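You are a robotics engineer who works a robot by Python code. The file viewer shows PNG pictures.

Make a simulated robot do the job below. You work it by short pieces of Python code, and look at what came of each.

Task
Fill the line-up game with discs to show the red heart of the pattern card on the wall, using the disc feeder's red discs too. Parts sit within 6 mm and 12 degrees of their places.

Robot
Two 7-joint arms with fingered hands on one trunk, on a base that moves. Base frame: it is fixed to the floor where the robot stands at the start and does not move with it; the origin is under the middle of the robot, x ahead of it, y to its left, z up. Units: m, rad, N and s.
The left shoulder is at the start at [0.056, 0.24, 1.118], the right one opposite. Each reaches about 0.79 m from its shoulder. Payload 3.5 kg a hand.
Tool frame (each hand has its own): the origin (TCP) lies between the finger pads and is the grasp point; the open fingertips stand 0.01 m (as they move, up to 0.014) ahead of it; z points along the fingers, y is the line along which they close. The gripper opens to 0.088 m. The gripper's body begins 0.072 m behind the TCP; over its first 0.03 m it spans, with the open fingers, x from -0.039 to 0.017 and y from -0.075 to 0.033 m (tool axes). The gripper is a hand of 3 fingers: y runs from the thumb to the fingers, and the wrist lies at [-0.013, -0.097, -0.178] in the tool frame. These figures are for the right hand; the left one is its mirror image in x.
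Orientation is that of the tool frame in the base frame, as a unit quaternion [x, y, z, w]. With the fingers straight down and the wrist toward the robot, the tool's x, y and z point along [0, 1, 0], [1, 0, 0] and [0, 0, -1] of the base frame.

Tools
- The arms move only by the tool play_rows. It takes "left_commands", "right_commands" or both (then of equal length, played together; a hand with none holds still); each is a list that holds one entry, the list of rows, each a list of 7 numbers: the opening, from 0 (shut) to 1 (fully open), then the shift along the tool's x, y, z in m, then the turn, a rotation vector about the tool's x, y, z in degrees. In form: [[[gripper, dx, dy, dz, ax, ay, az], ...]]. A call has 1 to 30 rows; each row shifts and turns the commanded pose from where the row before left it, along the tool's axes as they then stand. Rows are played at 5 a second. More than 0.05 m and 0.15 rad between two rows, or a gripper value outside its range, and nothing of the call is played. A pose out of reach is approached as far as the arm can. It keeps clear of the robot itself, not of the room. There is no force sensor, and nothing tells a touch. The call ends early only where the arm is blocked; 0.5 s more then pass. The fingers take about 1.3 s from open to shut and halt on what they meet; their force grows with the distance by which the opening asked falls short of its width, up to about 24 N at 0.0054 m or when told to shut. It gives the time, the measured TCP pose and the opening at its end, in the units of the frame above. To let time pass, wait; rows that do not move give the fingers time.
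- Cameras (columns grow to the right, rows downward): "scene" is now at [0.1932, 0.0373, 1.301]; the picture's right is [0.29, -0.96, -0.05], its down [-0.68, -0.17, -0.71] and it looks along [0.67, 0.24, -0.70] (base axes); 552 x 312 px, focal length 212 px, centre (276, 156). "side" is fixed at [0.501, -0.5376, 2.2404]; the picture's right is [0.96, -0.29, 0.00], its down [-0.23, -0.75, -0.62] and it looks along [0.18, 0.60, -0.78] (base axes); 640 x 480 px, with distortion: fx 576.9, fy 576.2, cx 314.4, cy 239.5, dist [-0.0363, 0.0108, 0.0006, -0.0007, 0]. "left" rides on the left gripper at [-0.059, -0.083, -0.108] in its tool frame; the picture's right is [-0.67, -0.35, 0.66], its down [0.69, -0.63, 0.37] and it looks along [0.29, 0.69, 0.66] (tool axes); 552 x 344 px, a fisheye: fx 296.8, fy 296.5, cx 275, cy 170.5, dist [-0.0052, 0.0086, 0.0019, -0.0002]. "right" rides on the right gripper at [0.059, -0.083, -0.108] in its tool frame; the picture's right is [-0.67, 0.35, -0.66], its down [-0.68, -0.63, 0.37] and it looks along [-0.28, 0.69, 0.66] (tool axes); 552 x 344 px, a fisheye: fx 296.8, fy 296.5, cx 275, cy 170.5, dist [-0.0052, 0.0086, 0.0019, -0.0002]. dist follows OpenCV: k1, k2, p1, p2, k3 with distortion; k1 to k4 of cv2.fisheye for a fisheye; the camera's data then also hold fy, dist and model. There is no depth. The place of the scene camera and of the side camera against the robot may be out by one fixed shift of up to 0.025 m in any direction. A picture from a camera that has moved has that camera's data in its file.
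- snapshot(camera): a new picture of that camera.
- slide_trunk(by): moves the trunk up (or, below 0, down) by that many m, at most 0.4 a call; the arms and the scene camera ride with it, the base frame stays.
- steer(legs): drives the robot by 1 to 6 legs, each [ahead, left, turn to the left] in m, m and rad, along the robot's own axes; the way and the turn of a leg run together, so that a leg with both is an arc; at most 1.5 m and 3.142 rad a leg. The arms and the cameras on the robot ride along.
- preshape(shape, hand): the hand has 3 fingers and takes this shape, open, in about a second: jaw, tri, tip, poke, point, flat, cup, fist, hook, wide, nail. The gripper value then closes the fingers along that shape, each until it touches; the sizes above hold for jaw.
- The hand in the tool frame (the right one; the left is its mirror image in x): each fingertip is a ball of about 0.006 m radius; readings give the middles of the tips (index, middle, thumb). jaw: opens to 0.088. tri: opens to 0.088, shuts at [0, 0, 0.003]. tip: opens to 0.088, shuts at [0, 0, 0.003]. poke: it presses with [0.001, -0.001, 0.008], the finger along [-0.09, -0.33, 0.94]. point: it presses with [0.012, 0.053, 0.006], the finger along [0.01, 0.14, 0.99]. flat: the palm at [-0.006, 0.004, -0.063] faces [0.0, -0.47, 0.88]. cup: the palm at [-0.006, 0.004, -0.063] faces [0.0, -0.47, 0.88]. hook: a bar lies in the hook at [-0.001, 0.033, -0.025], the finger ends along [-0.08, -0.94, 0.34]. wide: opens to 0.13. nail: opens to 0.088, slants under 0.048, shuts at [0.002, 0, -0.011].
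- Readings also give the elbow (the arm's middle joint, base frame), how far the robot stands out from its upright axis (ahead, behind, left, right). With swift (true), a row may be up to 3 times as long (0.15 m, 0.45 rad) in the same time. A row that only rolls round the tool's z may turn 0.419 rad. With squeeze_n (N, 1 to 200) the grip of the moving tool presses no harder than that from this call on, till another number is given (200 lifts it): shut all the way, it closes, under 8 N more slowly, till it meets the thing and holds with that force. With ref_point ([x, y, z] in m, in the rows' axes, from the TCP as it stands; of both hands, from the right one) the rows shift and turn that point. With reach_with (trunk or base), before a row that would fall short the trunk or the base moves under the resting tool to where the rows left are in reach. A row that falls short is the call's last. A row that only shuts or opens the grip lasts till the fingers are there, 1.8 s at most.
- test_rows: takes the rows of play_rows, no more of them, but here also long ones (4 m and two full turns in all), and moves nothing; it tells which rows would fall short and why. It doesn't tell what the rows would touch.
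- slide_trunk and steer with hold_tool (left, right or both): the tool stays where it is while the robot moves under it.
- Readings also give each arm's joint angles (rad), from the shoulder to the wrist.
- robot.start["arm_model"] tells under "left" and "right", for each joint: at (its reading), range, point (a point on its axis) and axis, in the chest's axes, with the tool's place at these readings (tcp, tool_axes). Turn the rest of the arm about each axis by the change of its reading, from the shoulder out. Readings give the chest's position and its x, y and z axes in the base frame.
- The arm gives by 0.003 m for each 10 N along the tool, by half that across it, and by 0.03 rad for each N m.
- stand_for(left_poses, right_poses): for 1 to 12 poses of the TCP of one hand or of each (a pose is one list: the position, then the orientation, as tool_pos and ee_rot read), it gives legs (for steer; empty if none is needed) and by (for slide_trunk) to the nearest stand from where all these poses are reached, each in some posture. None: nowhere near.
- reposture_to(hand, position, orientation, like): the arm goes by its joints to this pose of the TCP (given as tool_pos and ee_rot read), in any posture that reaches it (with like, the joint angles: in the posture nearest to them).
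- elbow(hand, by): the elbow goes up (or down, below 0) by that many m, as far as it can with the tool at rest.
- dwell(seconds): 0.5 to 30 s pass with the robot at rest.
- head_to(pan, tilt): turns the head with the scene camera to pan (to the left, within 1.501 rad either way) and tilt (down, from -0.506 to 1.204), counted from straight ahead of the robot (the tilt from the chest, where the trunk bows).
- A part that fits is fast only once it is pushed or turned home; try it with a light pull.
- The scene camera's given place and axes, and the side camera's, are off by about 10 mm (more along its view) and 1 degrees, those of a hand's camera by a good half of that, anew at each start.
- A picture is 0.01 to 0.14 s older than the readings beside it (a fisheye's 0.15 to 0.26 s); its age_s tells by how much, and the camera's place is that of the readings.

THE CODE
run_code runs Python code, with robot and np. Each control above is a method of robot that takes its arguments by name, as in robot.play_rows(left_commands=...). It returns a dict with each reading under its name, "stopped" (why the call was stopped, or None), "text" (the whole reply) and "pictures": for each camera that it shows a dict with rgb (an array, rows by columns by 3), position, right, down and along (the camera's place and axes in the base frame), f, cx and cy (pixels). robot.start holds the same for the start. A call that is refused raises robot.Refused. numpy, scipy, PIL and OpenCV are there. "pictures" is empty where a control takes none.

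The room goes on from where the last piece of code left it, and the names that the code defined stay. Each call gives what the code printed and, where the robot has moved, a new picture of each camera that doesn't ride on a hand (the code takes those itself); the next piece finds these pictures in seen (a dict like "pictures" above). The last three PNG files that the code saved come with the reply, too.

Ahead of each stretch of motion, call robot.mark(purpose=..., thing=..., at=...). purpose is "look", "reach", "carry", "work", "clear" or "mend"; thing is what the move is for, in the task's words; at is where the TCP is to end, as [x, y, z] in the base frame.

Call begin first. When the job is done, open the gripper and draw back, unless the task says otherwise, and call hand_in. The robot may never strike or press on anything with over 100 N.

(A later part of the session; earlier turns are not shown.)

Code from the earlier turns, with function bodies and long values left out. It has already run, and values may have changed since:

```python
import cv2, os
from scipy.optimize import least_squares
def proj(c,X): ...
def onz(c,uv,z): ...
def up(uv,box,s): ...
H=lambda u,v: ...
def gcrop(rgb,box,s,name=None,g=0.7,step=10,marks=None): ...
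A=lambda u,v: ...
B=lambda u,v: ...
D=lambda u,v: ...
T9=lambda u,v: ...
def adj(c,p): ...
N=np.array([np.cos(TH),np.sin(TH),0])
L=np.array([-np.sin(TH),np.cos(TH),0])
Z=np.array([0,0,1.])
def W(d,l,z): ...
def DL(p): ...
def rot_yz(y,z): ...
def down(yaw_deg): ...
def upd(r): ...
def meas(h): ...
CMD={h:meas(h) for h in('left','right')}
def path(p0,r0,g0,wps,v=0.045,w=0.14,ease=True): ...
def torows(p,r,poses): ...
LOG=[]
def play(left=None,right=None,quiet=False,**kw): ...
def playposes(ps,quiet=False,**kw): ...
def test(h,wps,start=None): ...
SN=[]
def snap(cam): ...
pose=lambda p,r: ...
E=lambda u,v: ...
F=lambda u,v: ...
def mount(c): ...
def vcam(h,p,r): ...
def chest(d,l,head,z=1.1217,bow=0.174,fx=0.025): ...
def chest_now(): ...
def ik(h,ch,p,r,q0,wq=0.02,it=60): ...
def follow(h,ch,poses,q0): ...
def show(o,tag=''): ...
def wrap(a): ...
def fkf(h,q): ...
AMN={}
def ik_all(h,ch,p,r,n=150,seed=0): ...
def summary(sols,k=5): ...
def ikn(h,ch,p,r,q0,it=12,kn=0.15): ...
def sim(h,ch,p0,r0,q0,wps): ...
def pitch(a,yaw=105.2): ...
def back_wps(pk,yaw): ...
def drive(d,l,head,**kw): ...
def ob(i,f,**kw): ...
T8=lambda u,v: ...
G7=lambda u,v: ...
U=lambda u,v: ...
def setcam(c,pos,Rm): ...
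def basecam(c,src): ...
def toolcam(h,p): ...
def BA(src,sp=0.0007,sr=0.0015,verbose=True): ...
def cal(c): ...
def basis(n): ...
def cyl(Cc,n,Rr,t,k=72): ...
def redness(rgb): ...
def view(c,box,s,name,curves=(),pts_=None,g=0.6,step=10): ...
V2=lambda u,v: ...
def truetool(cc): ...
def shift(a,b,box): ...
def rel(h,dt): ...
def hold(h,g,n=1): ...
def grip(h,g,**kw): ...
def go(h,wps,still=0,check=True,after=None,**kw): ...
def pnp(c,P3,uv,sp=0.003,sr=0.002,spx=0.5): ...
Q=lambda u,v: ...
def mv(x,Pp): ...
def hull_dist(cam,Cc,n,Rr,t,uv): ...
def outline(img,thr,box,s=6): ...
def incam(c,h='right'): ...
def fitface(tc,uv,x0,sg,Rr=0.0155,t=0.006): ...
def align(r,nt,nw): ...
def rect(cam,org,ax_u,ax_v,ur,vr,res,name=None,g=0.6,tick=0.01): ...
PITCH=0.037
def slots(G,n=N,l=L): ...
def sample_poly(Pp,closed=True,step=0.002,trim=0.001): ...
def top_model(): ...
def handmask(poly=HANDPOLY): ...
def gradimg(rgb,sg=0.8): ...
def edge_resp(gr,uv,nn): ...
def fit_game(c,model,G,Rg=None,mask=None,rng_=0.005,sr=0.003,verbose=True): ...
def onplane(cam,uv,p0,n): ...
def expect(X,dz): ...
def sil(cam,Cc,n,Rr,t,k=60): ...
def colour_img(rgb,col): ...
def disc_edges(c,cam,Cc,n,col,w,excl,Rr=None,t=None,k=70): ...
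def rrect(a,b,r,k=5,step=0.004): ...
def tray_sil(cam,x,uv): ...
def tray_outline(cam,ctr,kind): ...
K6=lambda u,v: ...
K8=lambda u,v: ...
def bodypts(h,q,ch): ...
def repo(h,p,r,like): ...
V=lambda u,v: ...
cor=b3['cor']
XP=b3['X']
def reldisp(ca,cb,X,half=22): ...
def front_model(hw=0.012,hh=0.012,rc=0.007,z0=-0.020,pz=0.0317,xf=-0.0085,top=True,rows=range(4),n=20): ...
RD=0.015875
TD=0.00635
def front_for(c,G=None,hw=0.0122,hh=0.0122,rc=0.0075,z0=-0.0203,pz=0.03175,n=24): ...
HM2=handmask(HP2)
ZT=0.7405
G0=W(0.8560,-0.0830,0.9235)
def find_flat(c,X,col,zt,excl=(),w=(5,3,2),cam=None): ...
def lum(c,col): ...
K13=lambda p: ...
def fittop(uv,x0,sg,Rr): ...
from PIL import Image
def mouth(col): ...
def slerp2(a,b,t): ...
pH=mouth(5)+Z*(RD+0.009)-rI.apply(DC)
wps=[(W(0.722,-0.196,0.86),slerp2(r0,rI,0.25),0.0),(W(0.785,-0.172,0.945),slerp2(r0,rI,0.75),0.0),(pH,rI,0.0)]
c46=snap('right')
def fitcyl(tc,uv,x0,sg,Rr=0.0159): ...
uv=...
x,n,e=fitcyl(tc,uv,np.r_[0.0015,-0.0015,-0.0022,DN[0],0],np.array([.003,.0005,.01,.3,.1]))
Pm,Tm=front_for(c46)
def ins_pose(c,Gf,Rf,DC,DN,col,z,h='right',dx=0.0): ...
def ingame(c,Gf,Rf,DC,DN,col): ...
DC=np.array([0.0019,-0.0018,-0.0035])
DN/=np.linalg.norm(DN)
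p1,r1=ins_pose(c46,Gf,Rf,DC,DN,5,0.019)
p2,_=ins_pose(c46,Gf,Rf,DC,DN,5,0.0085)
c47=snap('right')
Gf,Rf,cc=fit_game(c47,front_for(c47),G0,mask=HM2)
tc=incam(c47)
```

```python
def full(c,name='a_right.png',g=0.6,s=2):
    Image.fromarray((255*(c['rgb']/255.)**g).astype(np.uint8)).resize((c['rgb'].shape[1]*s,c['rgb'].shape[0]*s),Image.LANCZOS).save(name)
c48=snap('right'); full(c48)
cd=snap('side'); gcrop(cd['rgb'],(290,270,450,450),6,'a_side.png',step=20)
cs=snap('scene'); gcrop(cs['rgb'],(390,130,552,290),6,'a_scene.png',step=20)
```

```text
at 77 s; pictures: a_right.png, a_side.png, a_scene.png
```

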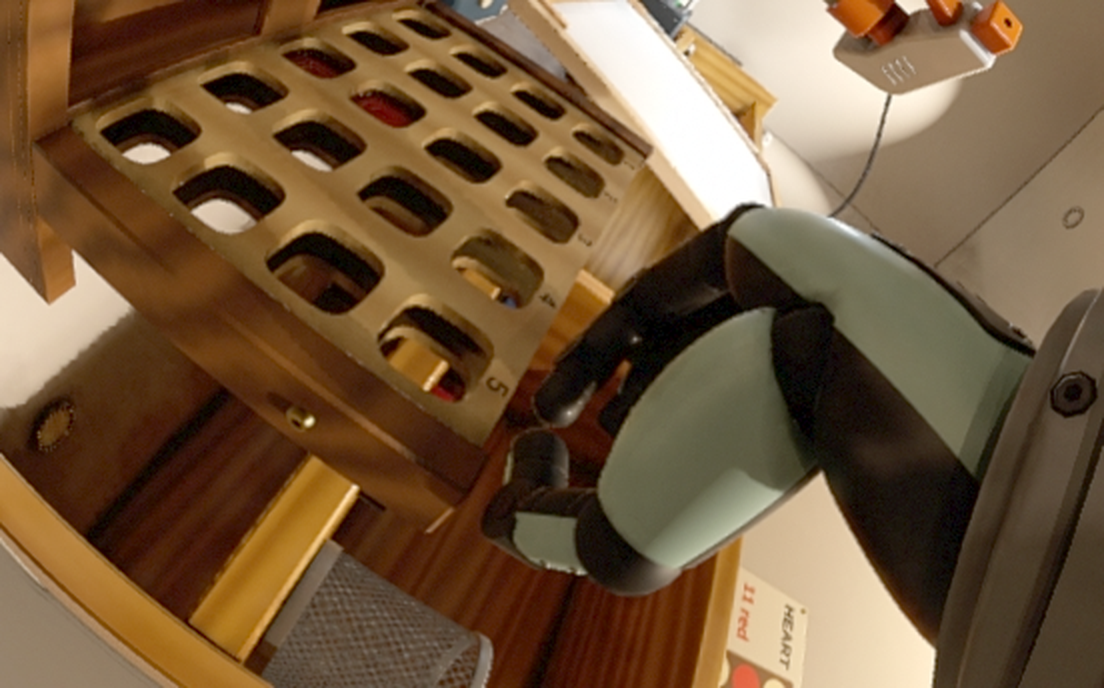

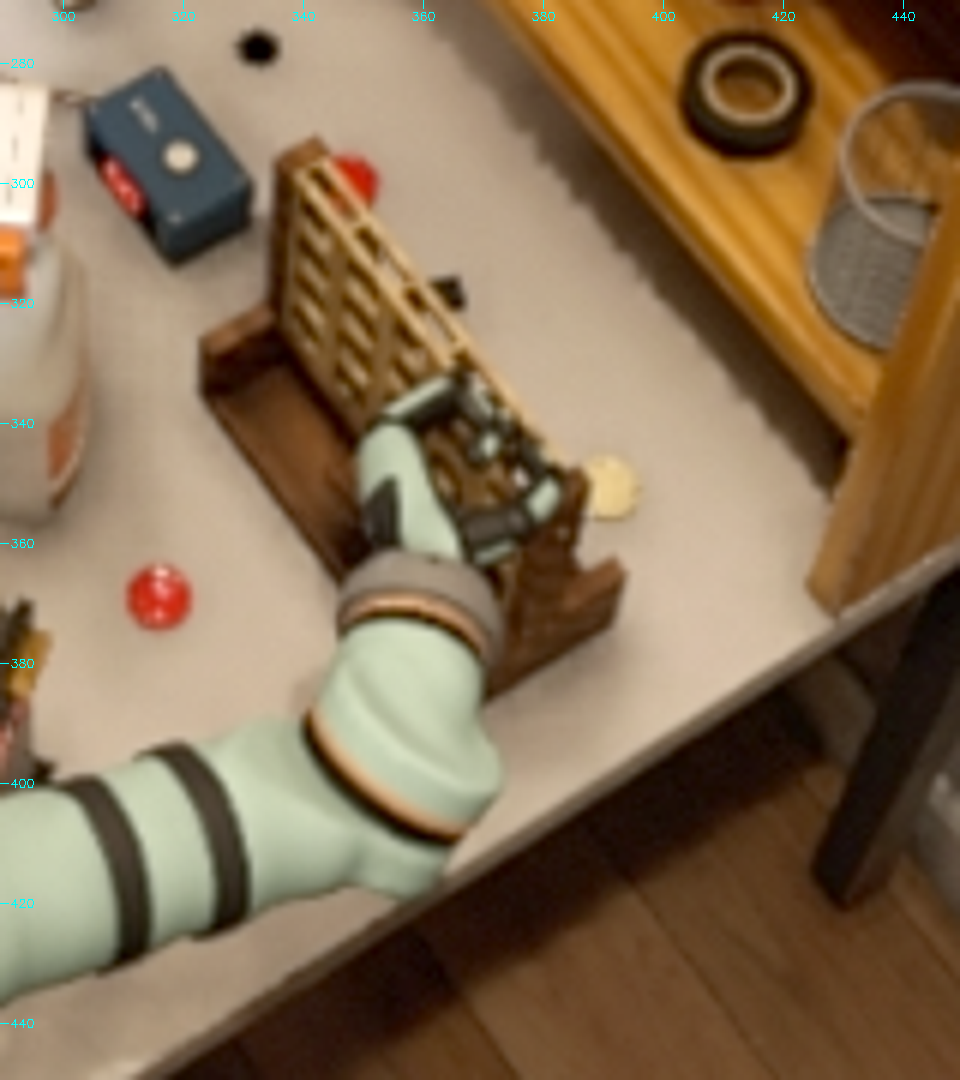

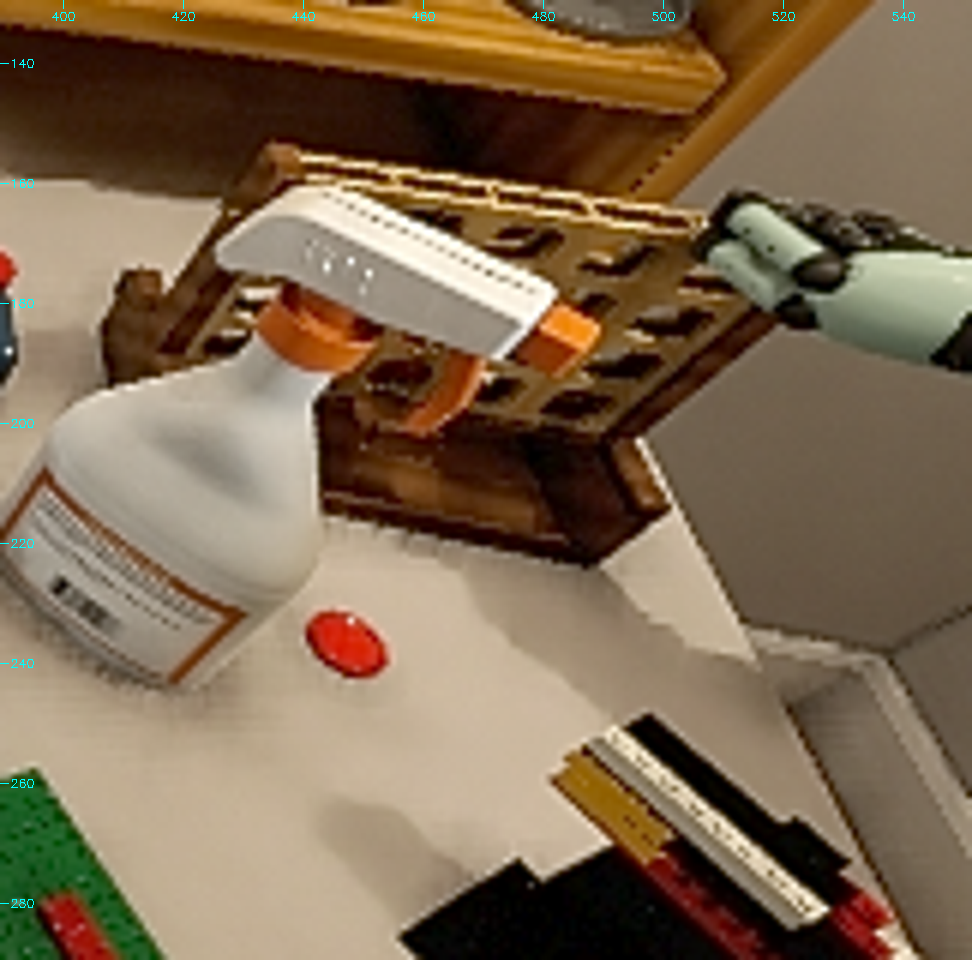

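```python
cc=cal(c48)
print(DL(onz(cc,[[26.5,212]],ZT+0.005)[0]))
gcrop(c48['rgb'],(0,150,130,344),5,'a_disc.png',g=0.4)
gcrop(c47['rgb'],(0,150,130,344),5,'a_disc47.png',g=0.4)
im=rect(cc,W(0.9,0.1,ZT),-L,-N,(0,0.4),(-0.35,0.05),0.0005,'a_top.png',g=0.4,tick=0.05)
print(LOG[-1])
```

```text
Traceback (most recent call last):
  File "code81", line 3, in <module>
    print(DL(onz(cc,[[26.5,212]],ZT+0.005)[0]))
          ~~^^^^^^^^^^^^^^^^^^^^^^^^^^^^^^^^^^
  File "code8", line 7, in DL
    def DL(p): p=np.array(p); return np.array([p@N,p@L,p[2]])
                                               ~^~
ValueError: matmul: Input operand 0 does not have enough dimensions (has 0, gufunc core with signature (n?,k),(k,m?)->(n?,m?) requires 1)
at 77 s; pictures: none, as the robot has not moved
```

```python
print(DL(onz(cc,[26.5,212],ZT+0.005)))
gcrop(c48['rgb'],(0,150,130,344),5,'a_disc.png',g=0.4)
gcrop(c47['rgb'],(0,150,130,344),5,'a_disc47.png',g=0.4)
im=rect(cc,W(0.9,0.1,ZT),-L,-N,(0,0.4),(-0.35,0.05),0.0005,'a_top.png',g=0.4,tick=0.05)
print(LOG[-1])
```

```text
[ 1.0634 -0.1746  0.7455]
clock: 77.1
left_tool_pos: [0.2486, 0.8205, 1.0016]
left_ee_rot: [0.451, 0.893, 0.001, 0.0]
left_opening: 0.0492
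left_shape: nail
left_fingertips: [[0.0, 0.03, -0.0099], [0.0077, -0.0029, -0.04], [0.0002, -0.0302, -0.0109]]
left_joint angles: [-0.421, 1.005, 1.066, 2.517, 1.906, -2.075, 1.349]
left_elbow: [-0.0759, 0.7859, 1.0147]
right_tool_pos: [0.8684, 0.0769, 0.9348]
right_ee_rot: [-0.141, 0.775, 0.109, 0.606]
right_opening: 0.0
right_shape: nail
right_fingertips: [[0.0031, 0.0029, -0.0106], [-0.0076, -0.003, -0.0402], [0.0018, -0.0086, -0.0115]]
right_joint angles: [1.0, 1.18, -1.025, 0.874, -0.288, 1.002, -0.33]
right_elbow: [0.4666, -0.0802, 1.0741]
right joints allow a turn about the tool's z of: [6.283, -2.443]
trunk travel left (down, up): [-0.211, 0.243]
robot x, y, heading: [0.0998, 0.3112, 0.26]
stands out: [0.682, 0.261, 0.57, 0.595]
chest position: [0.1166, 0.3154, 1.1345]
chest axes: [[0.9539, 0.2554, -0.1578], [-0.2586, 0.966, 0.0001], [0.1524, 0.0407, 0.9875]]
head pan, tilt: [0.295, 0.613]
at 77 s; pictures: a_disc.png, a_disc47.png, a_top.png
```

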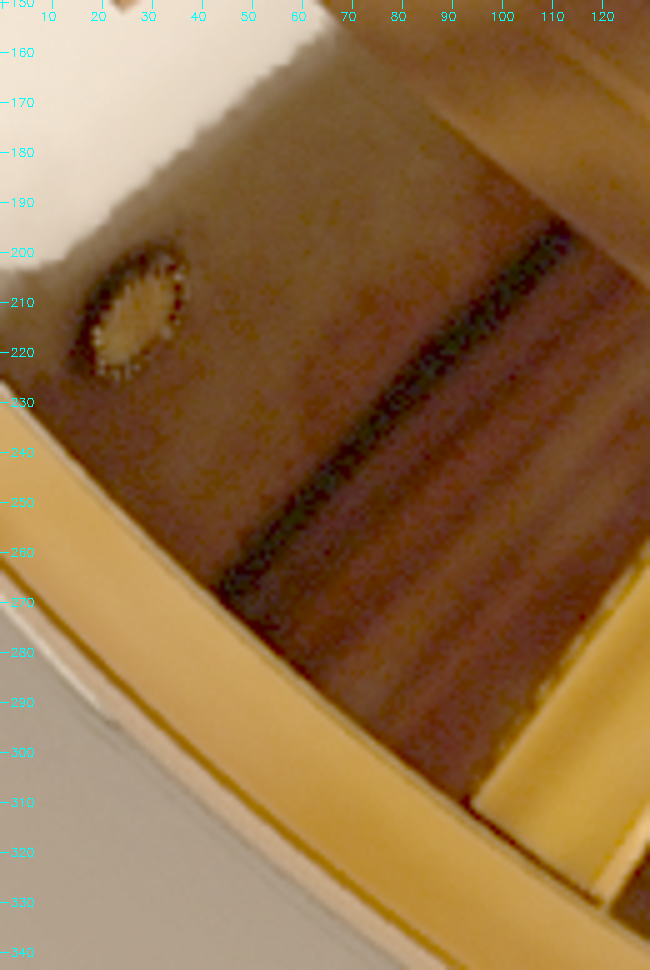

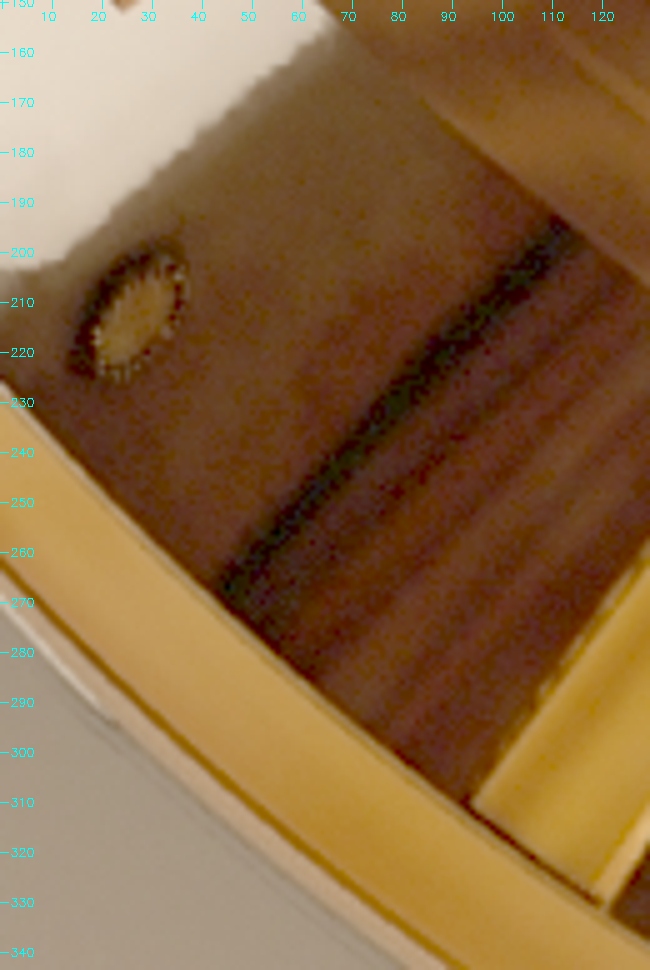

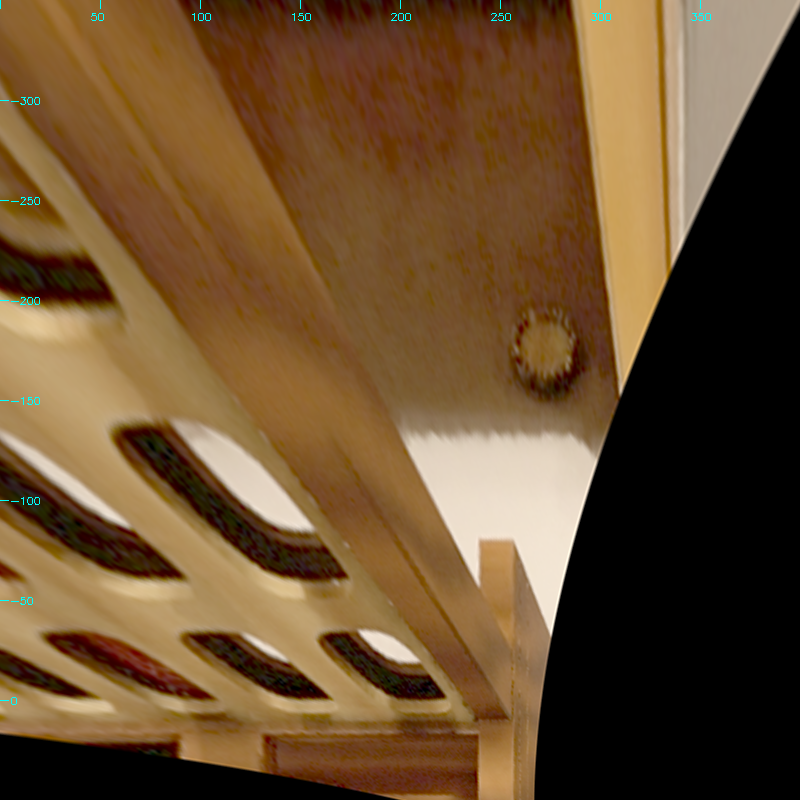

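```python
Xl=W(1.0634,-0.1746,0.7455)
hits=[]
for c in SN:
    try:
        k=cal(c)
    except Exception as e: continue
    uv=proj(k,Xl)[0]; fr=(Xl-k['position'])@k['along']
    if fr>0 and 0<uv[0]<c['rgb'].shape[1] and 0<uv[1]<c['rgb'].shape[0] and c['cam'] in('right','left'): hits.append(c['id']); print(c['id'],c['cam'],uv.round(),DL(k['position']).round(2))
print(c46['id'],c47['id'])
ims=[]
for i in hits[-12:]:
    k=cal(SN[i]); im=rect(k,Xl,-L,-N,(-0.1,0.1),(-0.1,0.1),0.0008,g=0.4,tick=0); cv2.putText(im,str(i),(5,20),0,0.7,(0,255,255),2); ims.append(im)
while len(ims)%4: ims.append(ims[0]*0)
Image.fromarray(np.vstack([np.hstack(ims[i:i+4]) for i in range(0,len(ims),4)])).save('a_hist.png')
```

```text
3 right [252.  63.] [ 0.33 -0.    1.23]
6 right [355. 231.] [0.5  0.36 1.23]
18 right [280. 197.] [ 0.77 -0.04  1.09]
19 right [285. 195.] [ 0.78 -0.04  1.07]
20 right [292. 191.] [ 0.78 -0.04  1.06]
21 right [291. 191.] [ 0.78 -0.04  1.06]
27 right [275. 200.] [ 0.77 -0.05  1.06]
28 right [282. 196.] [ 0.77 -0.05  1.05]
29 right [282. 196.] [ 0.77 -0.05  1.05]
32 right [283. 197.] [ 0.77 -0.04  1.05]
33 right [286. 195.] [ 0.77 -0.04  1.04]
34 right [286. 195.] [ 0.77 -0.04  1.04]
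35 right [326. 226.] [ 0.62 -0.21  1.08]
36 right [326. 227.] [ 0.62 -0.21  1.08]
37 right [418. 194.] [ 0.63 -0.21  0.89]
38 right [436. 185.] [ 0.63 -0.21  0.86]
39 right [436. 185.] [ 0.63 -0.21  0.86]
40 right [407. 197.] [ 0.63 -0.21  0.91]
41 right [429. 189.] [ 0.63 -0.21  0.87]
42 right [443. 174.] [ 0.62 -0.22  0.84]
43 right [442. 175.] [ 0.61 -0.22  0.85]
44 right [414. 186.] [ 0.62 -0.22  0.89]
45 right [414. 186.] [ 0.62 -0.22  0.89]
47 right [414. 186.] [ 0.62 -0.22  0.89]
49 right [ 31. 190.] [ 0.74 -0.24  0.92]
50 right [ 26. 212.] [ 0.75 -0.25  0.91]
51 right [ 26. 212.] [ 0.75 -0.25  0.91]
49 50
at 77 s; pictures: a_hist.png
```

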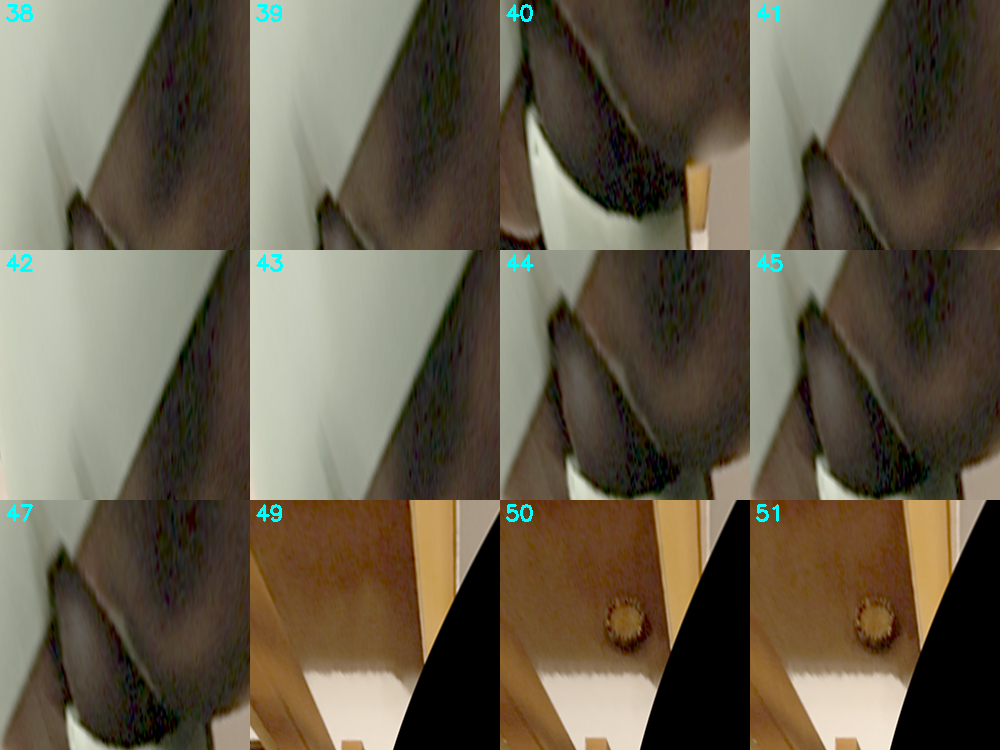

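```python
import re
for t in LOG[-14:]:
    d={l.split(':')[0]:l.split(':',1)[1] for l in t.split('\n') if ':' in l}
    try: print(d['clock'],DL(eval(d['right_tool_pos'])).round(4),d['right_opening'],d['right_shape'],d['right_fingertips'])
    except Exception as e: print(t[:200])
ims=[]
for i in range(37,46):
    c=SN[i]; im=gcrop(c['rgb'],(215,140,335,290),3.2,None,g=0.5,step=0); cv2.putText(im,'%d z%.1f'%(i,(c['tp'][2]-ZT)*1000),(5,20),0,0.7,(0,255,255),2); ims.append(im); print(i,DL(c['tp']).round(4),c['tips'].tolist())
Image.fromarray(np.vstack([np.hstack(ims[i:i+3]) for i in range(0,9,3)])).save('a_hist.png')
```

```text
50.7 [ 0.8556 -0.0859  0.94  ]  0.0  tip  [[0.0, 0.0033, 0.0027], [-0.0069, -0.0031, -0.0452], [0.0008, -0.0068, 0.0017]]
 51.8 [ 0.8537 -0.0842  0.9337]  0.0  tip  [[0.0, 0.0033, 0.0027], [-0.0069, -0.0031, -0.0452], [0.0008, -0.0068, 0.0017]]
 53.3 [ 0.8538 -0.0843  0.9332]  0.0191  tip  [[0.0, 0.0146, 0.0031], [-0.0067, -0.0026, -0.0417], [0.0005, -0.0157, 0.0023]]
 54.8 [ 0.7746 -0.1392  1.028 ]  0.0421  tip  [[-0.0003, 0.0267, 0.0028], [-0.0064, -0.0028, -0.0395], [0.0002, -0.028, 0.0021]]
 61.1 [ 0.7243 -0.1907  0.7816]  0.0423  tip  [[-0.0003, 0.0267, 0.0028], [-0.0064, -0.0028, -0.0395], [0.0002, -0.028, 0.0021]]
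 62.4 [ 0.7237 -0.1903  0.7494]  0.0413  tip  [[-0.0003, 0.0266, 0.0028], [-0.0064, -0.0028, -0.0395], [0.0001, -0.0267, 0.0024]]
 63.3 [ 0.7221 -0.1904  0.7501]  0.0298  tip  [[-0.0009, 0.0207, 0.003], [-0.0064, -0.0028, -0.0395], [0.0002, -0.023, 0.0023]]
 64.8 [ 0.7235 -0.1896  0.7999]  0.007  tip  [[0.0008, 0.008, 0.0041], [-0.0064, -0.0028, -0.0395], [0.0001, -0.0105, 0.0026]]
 67.6 [ 0.7229 -0.1882  0.7626]  0.042  nail  [[-0.0009, 0.0276, -0.01], [-0.0081, -0.0027, -0.0395], [0.0003, -0.0278, -0.0115]]
 69.5 [ 0.713  -0.2019  0.7369]  0.042  nail  [[-0.0009, 0.0276, -0.01], [-0.0071, -0.0029, -0.0391], [0.0003, -0.0278, -0.0115]]
 71.0 [ 0.7119 -0.2014  0.7381]  0.0257  nail  [[0.0016, 0.0179, -0.0099], [-0.0077, -0.003, -0.0437], [0.0011, -0.0205, -0.0113]]
 72.4 [ 0.7131 -0.2023  0.7864]  0.0248  nail  [[0.0016, 0.0179, -0.0099], [-0.0074, -0.0032, -0.0469], [0.0011, -0.0205, -0.0113]]
 75.7 [ 0.8589 -0.1565  0.9471]  0.0241  nail  [[0.0016, 0.0179, -0.0099], [-0.0075, -0.0019, -0.0481], [0.0025, -0.0209, -0.011]]
 77.1 [ 0.8582 -0.1535  0.9348]  0.0  nail  [[0.0031, 0.0029, -0.0106], [-0.0076, -0.003, -0.0402], [0.0018, -0.0086, -0.0115]]
37 [ 0.7243 -0.1907  0.7816] [[-0.0003, 0.0267, 0.0028], [-0.0064, -0.0028, -0.0395], [0.0002, -0.028, 0.0021]]
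38 [ 0.7237 -0.1903  0.7494] [[-0.0003, 0.0266, 0.0028], [-0.0064, -0.0028, -0.0395], [0.0001, -0.0267, 0.0024]]
39 [ 0.7221 -0.1904  0.7501] [[-0.0009, 0.0207, 0.003], [-0.0064, -0.0028, -0.0395], [0.0002, -0.023, 0.0023]]
40 [ 0.7235 -0.1896  0.7999] [[0.0008, 0.008, 0.0041], [-0.0064, -0.0028, -0.0395], [0.0001, -0.0105, 0.0026]]
41 [ 0.7229 -0.1882  0.7626] [[-0.0009, 0.0276, -0.01], [-0.0081, -0.0027, -0.0395], [0.0003, -0.0278, -0.0115]]
42 [ 0.713  -0.2019  0.7369] [[-0.0009, 0.0276, -0.01], [-0.0071, -0.0029, -0.0391], [0.0003, -0.0278, -0.0115]]
43 [ 0.7119 -0.2014  0.7381] [[0.0016, 0.0179, -0.0099], [-0.0077, -0.003, -0.0437], [0.0011, -0.0205, -0.0113]]
44 [ 0.7131 -0.2023  0.7864] [[0.0016, 0.0179, -0.0099], [-0.0074, -0.0032, -0.0469], [0.0011, -0.0205, -0.0113]]
45 [ 0.7129 -0.2023  0.7865] [[0.0016, 0.0179, -0.0099], [-0.0074, -0.0032, -0.0469], [0.0011, -0.0205, -0.0113]]
at 77 s; pictures: a_hist.png
```

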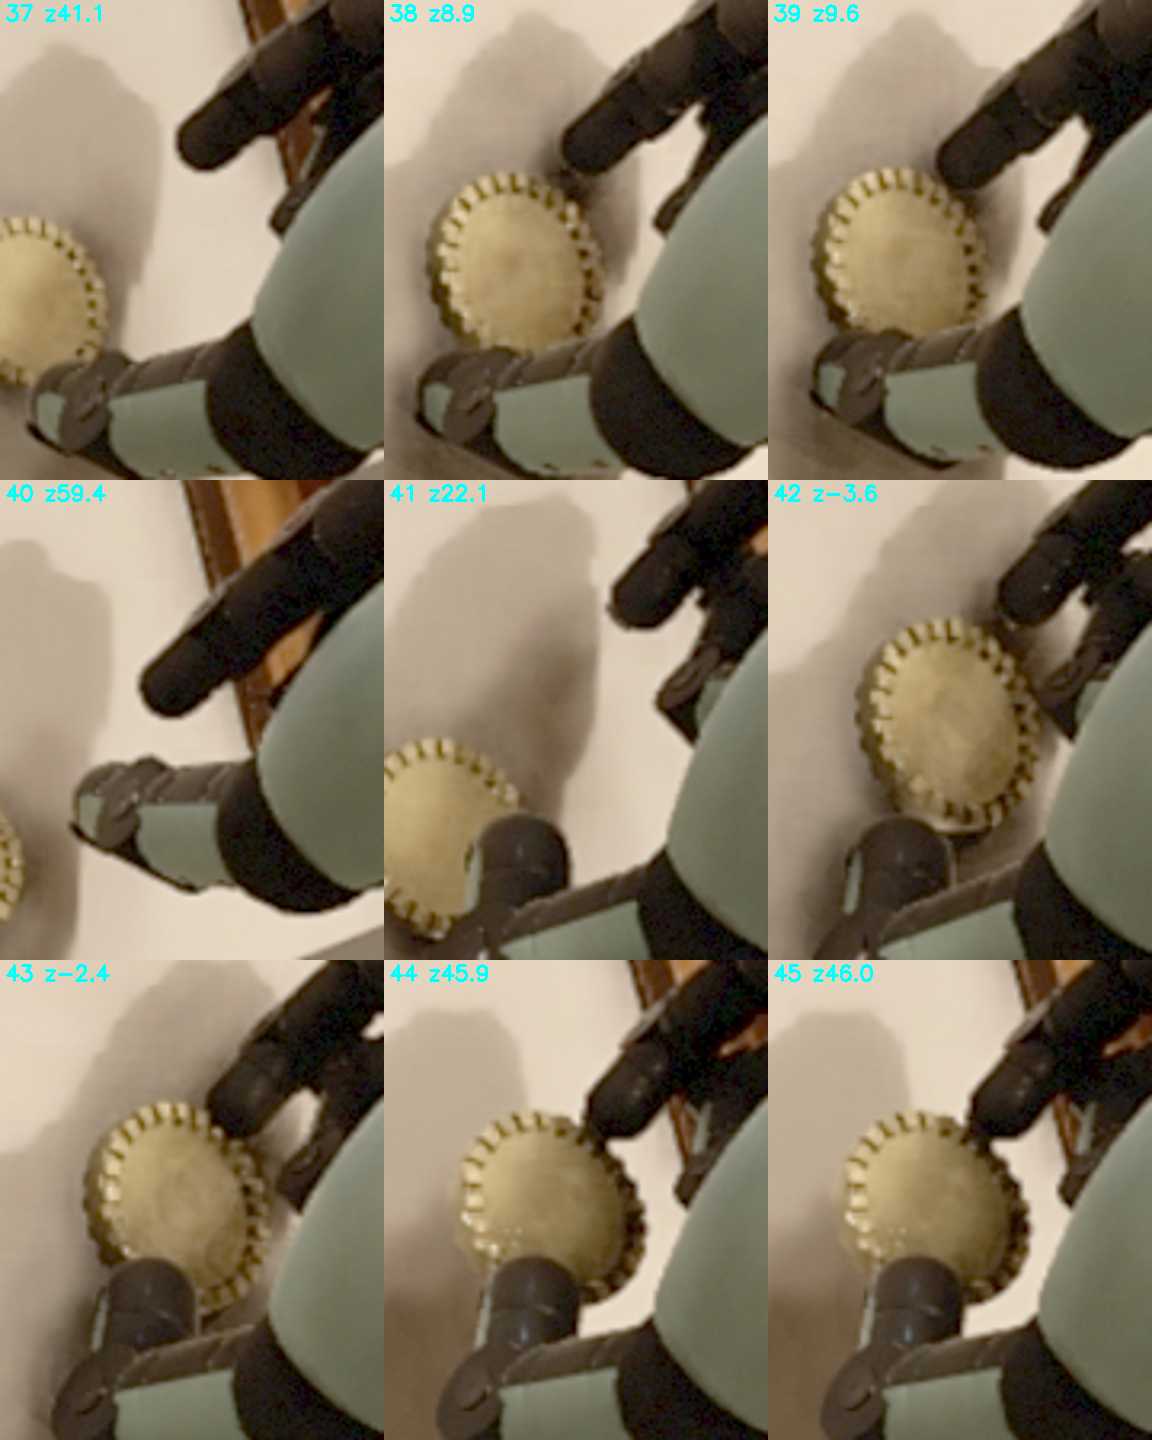

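```python
print(cor)
print([(c['id'],c['cam']) for c in SN if c['cam']=='left'])
print({k:DL(v).round(4).tolist() for k,v in XP.items()})
cl=snap('left'); tl=incam(cl,'left')
def ball(tc,p,r=0.006):
    n=p-tc['position']; return cyl(p,n/np.linalg.norm(n),r,0)[0]
view(tl,(0,0,552,344),2,'a_left.png',curves=[ball(tl,t) for t in cl['tips']],step=50)
view(tl,(220,130,370,290),6,'a_disc.png',curves=[ball(tl,t) for t in cl['tips']],g=0.45)
```

```text
{'side': array([-0.0046,  0.0046, -0.013 , -0.0086,  0.0091,  0.001 ]), 'scene': array([-0.0042, -0.0053, -0.0285, -0.009 ,  0.0107,  0.0009]), 'left': array([-0.0019, -0.0047,  0.0012, -0.0055,  0.0019, -0.004 ]), 'right': array([ 0.0034,  0.004 ,  0.0014, -0.001 , -0.0034,  0.0005])}
[(2, 'left'), (4, 'left'), (5, 'left')]
{'cream1': [0.6121, 0.1942, 0.7431], 'red2': [0.7321, -0.0612, 0.7425], 'cream2': [0.7237, -0.1912, 0.7424], 'green_a': [0.5845, 0.1634, 0.7406], 'green_b': [0.6344, 0.0827, 0.742], 'green_c': [0.5547, 0.032, 0.7402], 'green_d': [0.504, 0.1131, 0.7394], 'cnt_btn': [0.8576, 0.116, 0.7876], 'red1': [0.5692, 0.5436, 0.7429], 'greenbtn': [0.5577, 0.7558, 0.7653], 'knob': [0.5583, 0.8002, 0.7738], 'g_base_fr': [0.8077, -0.1868, 0.7398], 'g_div45': [0.8559, -0.1393, 0.9208], 'g_div34': [0.856, -0.1018, 0.9211], 'g_div23': [0.8553, -0.0643, 0.9225], 'g_div12': [0.8555, -0.0273, 0.9228], 'nozzle': [0.6914, 0.0016, 0.9987], 'tw_a': [0.6092, -0.048, 0.7388], 'tw_b': [0.5425, -0.0902, 0.7399], 'tw_c': [0.5801, -0.1497, 0.7401], 'tw_green': [0.5621, -0.1279, 0.8467], 'blackknob': [0.9446, 0.1736, 0.7431], 'bin_c': [0.7692, 0.1385, 0.7762], 'rt1': [0.543, 0.2633, 0.7494], 'rt2': [0.5403, 0.299, 0.7481], 'rt3': [0.5374, 0.3343, 0.7488], 'rt4': [0.5066, 0.2614, 0.7503], 'rt5': [0.504, 0.2971, 0.7491], 'rt6': [0.5011, 0.3325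, 0.7488], 'red3': [0.9374, 0.0808, 0.7431], 'leverend': [0.6529, 0.3556, 0.7779], 'blackpin': [0.7224, 0.2741, 0.8516], 'ct1': [0.5847, 0.4454, 0.7533], 'ct2': [0.576, 0.4111, 0.7502], 'ct3': [0.5504, 0.4541, 0.7501], 'ct4': [0.5414, 0.419, 0.7511], 'ct5': [0.5155, 0.4615, 0.7516], 'ct6': [0.5067, 0.4266, 0.7505], 'tw_blk': [0.6541, -0.0847, 0.863], 'tw_w0': [0.6427, -0.0636, 0.863], 'tw_red': [0.5533, -0.1203, 0.8291], 'tw_yel': [0.6405, -0.0657, 0.8279], 'tw_w1': [0.5888, -0.0992, 0.861]}
at 77 s; pictures: a_left.png, a_disc.png
```

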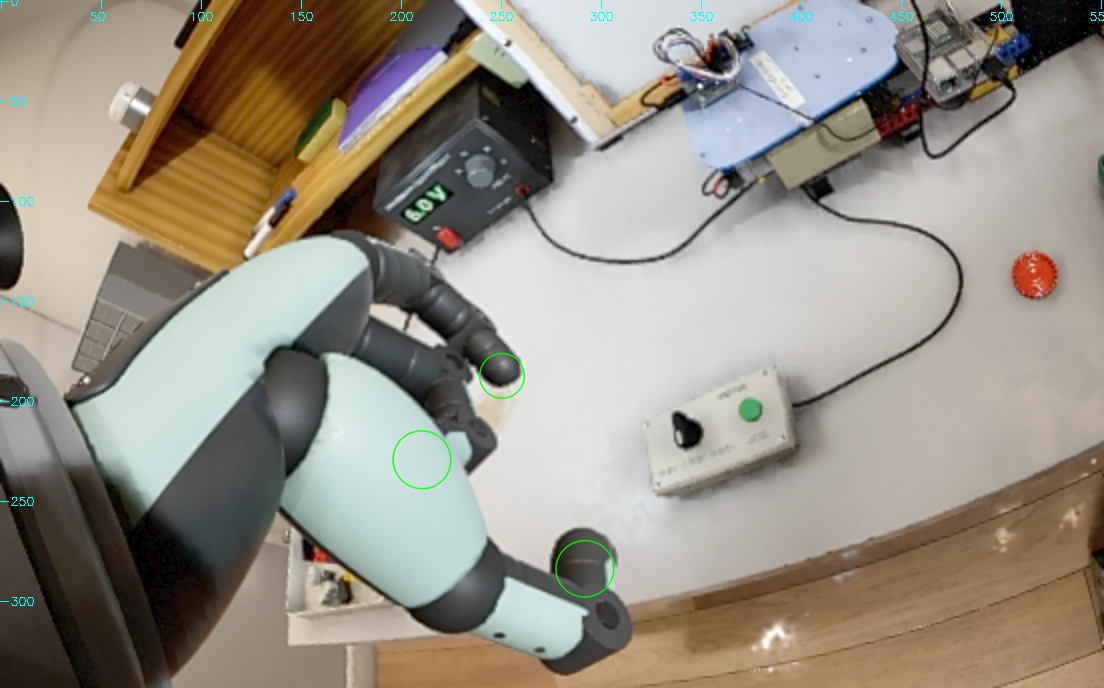

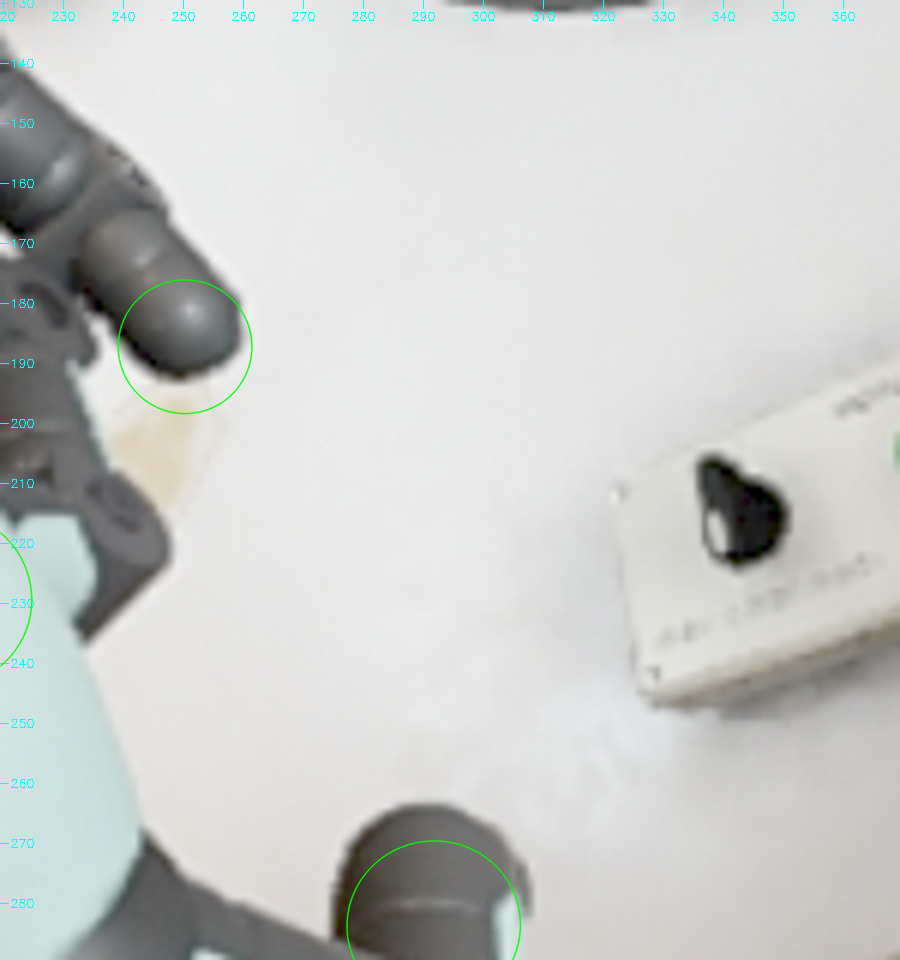

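```python
ch=chest_now(); print(DL(ch[0])); print(AMN['right']['rg'].round(2).tolist()); print(AMN['left']['rg'].round(2).tolist())
def hd(a,el=0): a=np.radians(a); el=np.radians(el); return np.array([np.cos(a)*np.cos(el),np.sin(a)*np.cos(el),np.sin(el)])
def rins(a): a=np.radians(a); return rot_yz(N,np.sin(a)*L-np.cos(a)*Z)   # a: lean of the fingers from straight down toward the left
for a in (0,30,60):
  for col in (1,5):
    print('ins',a,col); summary(ik_all('right',ch,mouth(col)+0.03*Z,rins(a),n=40),k=3)
for head in (65,90,105):
    print('recv',head); summary(ik_all('right',ch,W(0.6,0.18,0.87),rot_yz(-Z,hd(head)),n=40),k=3)
```

```text
[0.1952 0.2738 1.1345]
[[-1.15, 2.97], [-0.4, 2.57], [-2.57, 2.57], [0.03, 2.51], [-2.86, 2.86], [-2.86, 2.86], [-3.0, 3.0]]
[[-1.15, 2.97], [-0.4, 2.57], [-2.57, 2.57], [0.03, 2.51], [-2.86, 2.86], [-2.86, 2.86], [-3.0, 3.0]]
ins 0 1
   q [ 1.09  0.33  0.21  1.24  0.77 -1.87  0.59] e 0.0000 sh [0.25 0.03 1.14] elb [ 0.51 -0.01  0.99] wr [ 0.76 -0.02  1.13]
   q [ 1.52 -0.15  1.33  1.26 -0.24 -1.61 -0.2 ] e 0.0000 sh [0.25 0.04 1.14] elb [0.53 0.14 1.06] wr [ 0.76 -0.02  1.13]
   q [ 2.07  0.91 -2.38  1.25  2.08 -0.5   0.77] e 0.0001 sh [0.25 0.04 1.15] elb [ 0.51 -0.08  1.26] wr [ 0.76 -0.02  1.13]
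   q [ 1.47  1.03 -1.22  1.26 -2.24  1.15 -2.8 ] e 0.0000 sh [0.25 0.04 1.14] elb [ 0.5  -0.14  1.14] wr [ 0.76 -0.02  1.13]
   q [ 1.58  1.05 -1.43  1.26 -2.11  1.04 -2.73] e 0.0000 sh [0.25 0.04 1.14] elb [ 0.5  -0.14  1.17] wr [ 0.76 -0.02  1.13]
   q [ 2.08  0.89 -2.41  1.25 -1.27  0.49 -2.64] e 0.0000 sh [0.25 0.04 1.15] elb [ 0.51 -0.07  1.26] wr [ 0.76 -0.02  1.13]
ins 0 5
   q [ 1.15  0.49  0.53  0.96  0.71 -1.75  0.16] e 0.0000 sh [0.25 0.03 1.14] elb [ 0.51 -0.06  1.02] wr [ 0.76 -0.17  1.13]
   q [ 1.12  0.92 -0.36  0.96  1.37 -1.43  0.43] e 0.0001 sh [0.25 0.03 1.14] elb [ 0.48 -0.15  1.07] wr [ 0.76 -0.17  1.13]
   q [ 1.82  1.13 -2.11  0.97  2.39 -0.66  0.17] e 0.0000 sh [0.25 0.04 1.15] elb [ 0.48 -0.15  1.21] wr [ 0.76 -0.17  1.13]
   q [ 1.09  0.81 -0.11  0.95 -2.83  1.54  2.62] e 0.0001 sh [0.25 0.03 1.14] elb [ 0.49 -0.13  1.05] wr [ 0.76 -0.17  1.13]
   q [ 1.09  0.81 -0.11  0.95 -2.83  1.54  2.62] e 0.0001 sh [0.25 0.03 1.14] elb [ 0.49 -0.13  1.05] wr [ 0.76 -0.17  1.13]
   q [ 1.19  1.03 -0.65  0.96 -2.32  1.28  2.87] e 0.0001 sh [0.25 0.03 1.14] elb [ 0.47 -0.17  1.09] wr [ 0.76 -0.17  1.13]
ins 30 1
   q [ 1.12  0.28  0.62  1.11  0.99 -1.88  0.53] e 0.0000 sh [0.25 0.03 1.14] elb [ 0.51 -0.01  0.99] wr [ 0.76 -0.11  1.1 ]
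   q [ 1.09  0.9  -0.51  1.11  1.73 -1.21  0.68] e 0.0001 sh [0.25 0.03 1.14] elb [ 0.48 -0.15  1.05] wr [ 0.76 -0.11  1.1 ]
   q [ 1.94  1.   -2.38  1.11 -2.83 -0.52 -0.33] e 0.0001 sh [0.25 0.04 1.15] elb [ 0.5  -0.11  1.23] wr [ 0.76 -0.11  1.1 ]
   q [ 1.02  0.52  0.18  1.1  -2.83  1.66  2.79] e 0.0001 sh [0.25 0.03 1.14] elb [ 0.49 -0.07  0.99] wr [ 0.76 -0.11  1.1 ]
   q [1.99 0.29 2.54 1.11 1.54 1.32 1.78] e 0.0001 sh [0.25 0.04 1.15] elb [0.55 0.06 1.21] wr [ 0.76 -0.11  1.1 ]
   q [ 1.99  0.94 -2.54  1.11  0.31  0.55  2.37] e 0.0009 sh [0.25 0.04 1.15] elb [ 0.51 -0.1   1.24] wr [ 0.76 -0.11  1.1 ]
ins 30 5
   q [ 1.28  0.72  0.56  0.42  1.13 -1.63  0.1 ] e 0.0001 sh [0.25 0.04 1.14] elb [ 0.51 -0.11  1.09] wr [ 0.76 -0.26  1.1 ]
   q [ 1.45  0.61  1.46  0.43  0.23 -1.68 -0.08] e 0.0001 sh [0.25 0.04 1.14] elb [ 0.53 -0.09  1.1 ] wr [ 0.76 -0.26  1.1 ]
   q [ 1.62  0.98 -2.26  0.42 -2.62 -1.15 -0.27] e 0.0001 sh [0.25 0.04 1.15] elb [ 0.51 -0.13  1.15] wr [ 0.76 -0.26  1.1 ]
   q [ 1.27  0.75  0.41  0.41 -2.83  1.6   2.3 ] e 0.0001 sh [0.25 0.04 1.14] elb [ 0.51 -0.12  1.09] wr [ 0.76 -0.26  1.1 ]
   q [ 1.37  1.   -1.08  0.42 -1.27  1.24  2.46] e 0.0001 sh [0.25 0.04 1.14] elb [ 0.5  -0.14  1.12] wr [ 0.76 -0.26  1.1 ]
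   q [ 1.66  0.94 -2.54  0.41  0.18  1.18  2.18] e 0.0001 sh [0.25 0.04 1.15] elb [ 0.51 -0.12  1.15] wr [ 0.76 -0.26  1.1 ]
ins 60 1
   q [ 1.19  0.28  1.03  0.86  1.16 -1.9   0.47] e 0.0000 sh [0.25 0.03 1.14] elb [ 0.52 -0.01  1.01] wr [ 0.76 -0.17  1.03]
   q [ 1.18  1.01 -1.01  0.86  2.83 -0.93  0.11] e 0.0002 sh [0.25 0.03 1.14] elb [ 0.48 -0.16  1.08] wr [ 0.76 -0.17  1.03]
   q [ 1.72  0.94 -2.44  0.86 -1.92 -1.05 -0.5 ] e 0.0000 sh [0.25 0.04 1.15] elb [ 0.51 -0.11  1.17] wr [ 0.76 -0.17  1.03]
   q [ 1.08  0.37  0.72  0.86 -2.83  1.77  2.57] e 0.0001 sh [0.25 0.03 1.14] elb [ 0.51 -0.04  0.99] wr [ 0.76 -0.17  1.03]
   q [1.75 0.42 2.54 0.85 1.69 1.74 1.83] e 0.0001 sh [0.25 0.04 1.15] elb [ 0.55 -0.    1.14] wr [ 0.76 -0.17  1.03]
   q [ 1.75  0.91 -2.54  0.85  0.75  1.09  2.04] e 0.0001 sh [0.25 0.04 1.15] elb [ 0.52 -0.11  1.17] wr [ 0.76 -0.17  1.03]
ins 60 5
recv 65
   q [ 0.05 -0.37  0.13  2.3   1.13 -2.03  2.85] e 0.0001 sh [0.23 0.03 1.13] elb [0.23 0.14 0.85] wr [0.48 0.05 0.97]
   q [ 0.32  0.86 -0.61  2.32  0.9  -1.02 -2.66] e 0.0000 sh [0.24 0.03 1.13] elb [ 0.31 -0.18  0.93] wr [0.48 0.05 0.97]
   q [ 1.82  0.96 -2.42  2.32 -0.32 -0.9  -0.67] e 0.0000 sh [0.25 0.04 1.15] elb [ 0.51 -0.11  1.2 ] wr [0.48 0.05 0.97]
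   q [ 0.19  0.65 -0.42  2.31 -2.79  1.21 -0.38] e 0.0000 sh [0.24 0.03 1.13] elb [ 0.28 -0.14  0.88] wr [0.48 0.05 0.97]
   q [ 1.75  1.02 -2.32  2.33  2.42  0.85  1.9 ] e 0.0000 sh [0.25 0.04 1.15] elb [ 0.5  -0.13  1.19] wr [0.48 0.05 0.97]
recv 90
   q [ 0.74  1.19 -1.    2.11  1.66 -0.58  2.78] e 0.0000 sh [0.25 0.03 1.13] elb [ 0.38 -0.22  1.04] wr [0.54 0.01 0.97]
   q [ 1.47  1.25 -1.92  2.12 -2.83 -0.03  0.91] e 0.0001 sh [0.25 0.04 1.14] elb [ 0.45 -0.19  1.15] wr [0.54 0.01 0.97]
   q [ 1.77  1.12 -2.31  2.11 -1.52 -0.31 -0.15] e 0.0001 sh [0.25 0.04 1.15] elb [ 0.48 -0.15  1.2 ] wr [0.54 0.01 0.97]
   q [ 0.23  0.13  0.05  2.09 -2.83  2.06 -1.6 ] e 0.0003 sh [0.24 0.03 1.13] elb [ 0.29 -0.01  0.83] wr [0.54 0.01 0.97]
   q [ 0.25  0.48 -0.17  2.09 -2.43  1.61 -1.22] e 0.0000 sh [0.24 0.03 1.13] elb [ 0.3  -0.1   0.86] wr [0.54 0.01 0.97]
   q [ 1.86  1.04 -2.45  2.1   1.48  0.43  2.81] e 0.0000 sh [0.25 0.04 1.15] elb [ 0.5  -0.13  1.21] wr [0.54 0.01 0.97]
recv 105
   q [ 0.83  1.15 -1.02  1.94  2.18 -0.82  2.29] e 0.0000 sh [0.25 0.03 1.13] elb [ 0.4  -0.21  1.04] wr [0.59 0.   0.97]
   q [ 1.67  1.14 -2.14  1.94 -2.83 -0.42  1.04] e 0.0001 sh [0.25 0.04 1.15] elb [ 0.48 -0.16  1.18] wr [0.59 0.   0.97]
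   q [ 1.78  1.08 -2.3   1.94 -2.49 -0.46  0.77] e 0.0001 sh [0.25 0.04 1.15] elb [ 0.49 -0.14  1.2 ] wr [0.59 0.   0.97]
   q [ 0.4  -0.06  0.28  1.92  2.83  2.8  -2.46] e 0.0003 sh [0.24 0.03 1.13] elb [0.33 0.05 0.84] wr [0.59 0.   0.97]
   q [ 0.38  0.54 -0.2   1.92 -2.27  1.76 -1.51] e 0.0000 sh [0.24 0.03 1.13] elb [ 0.34 -0.11  0.88] wr [0.59 0.   0.97]
   q [ 1.63  1.16 -2.08  1.94 -0.02  0.41 -2.21] e 0.0000 sh [0.25 0.04 1.15] elb [ 0.48 -0.17  1.17] wr [0.59 0.   0.97]
at 77 s; pictures: none, as the robot has not moved
```

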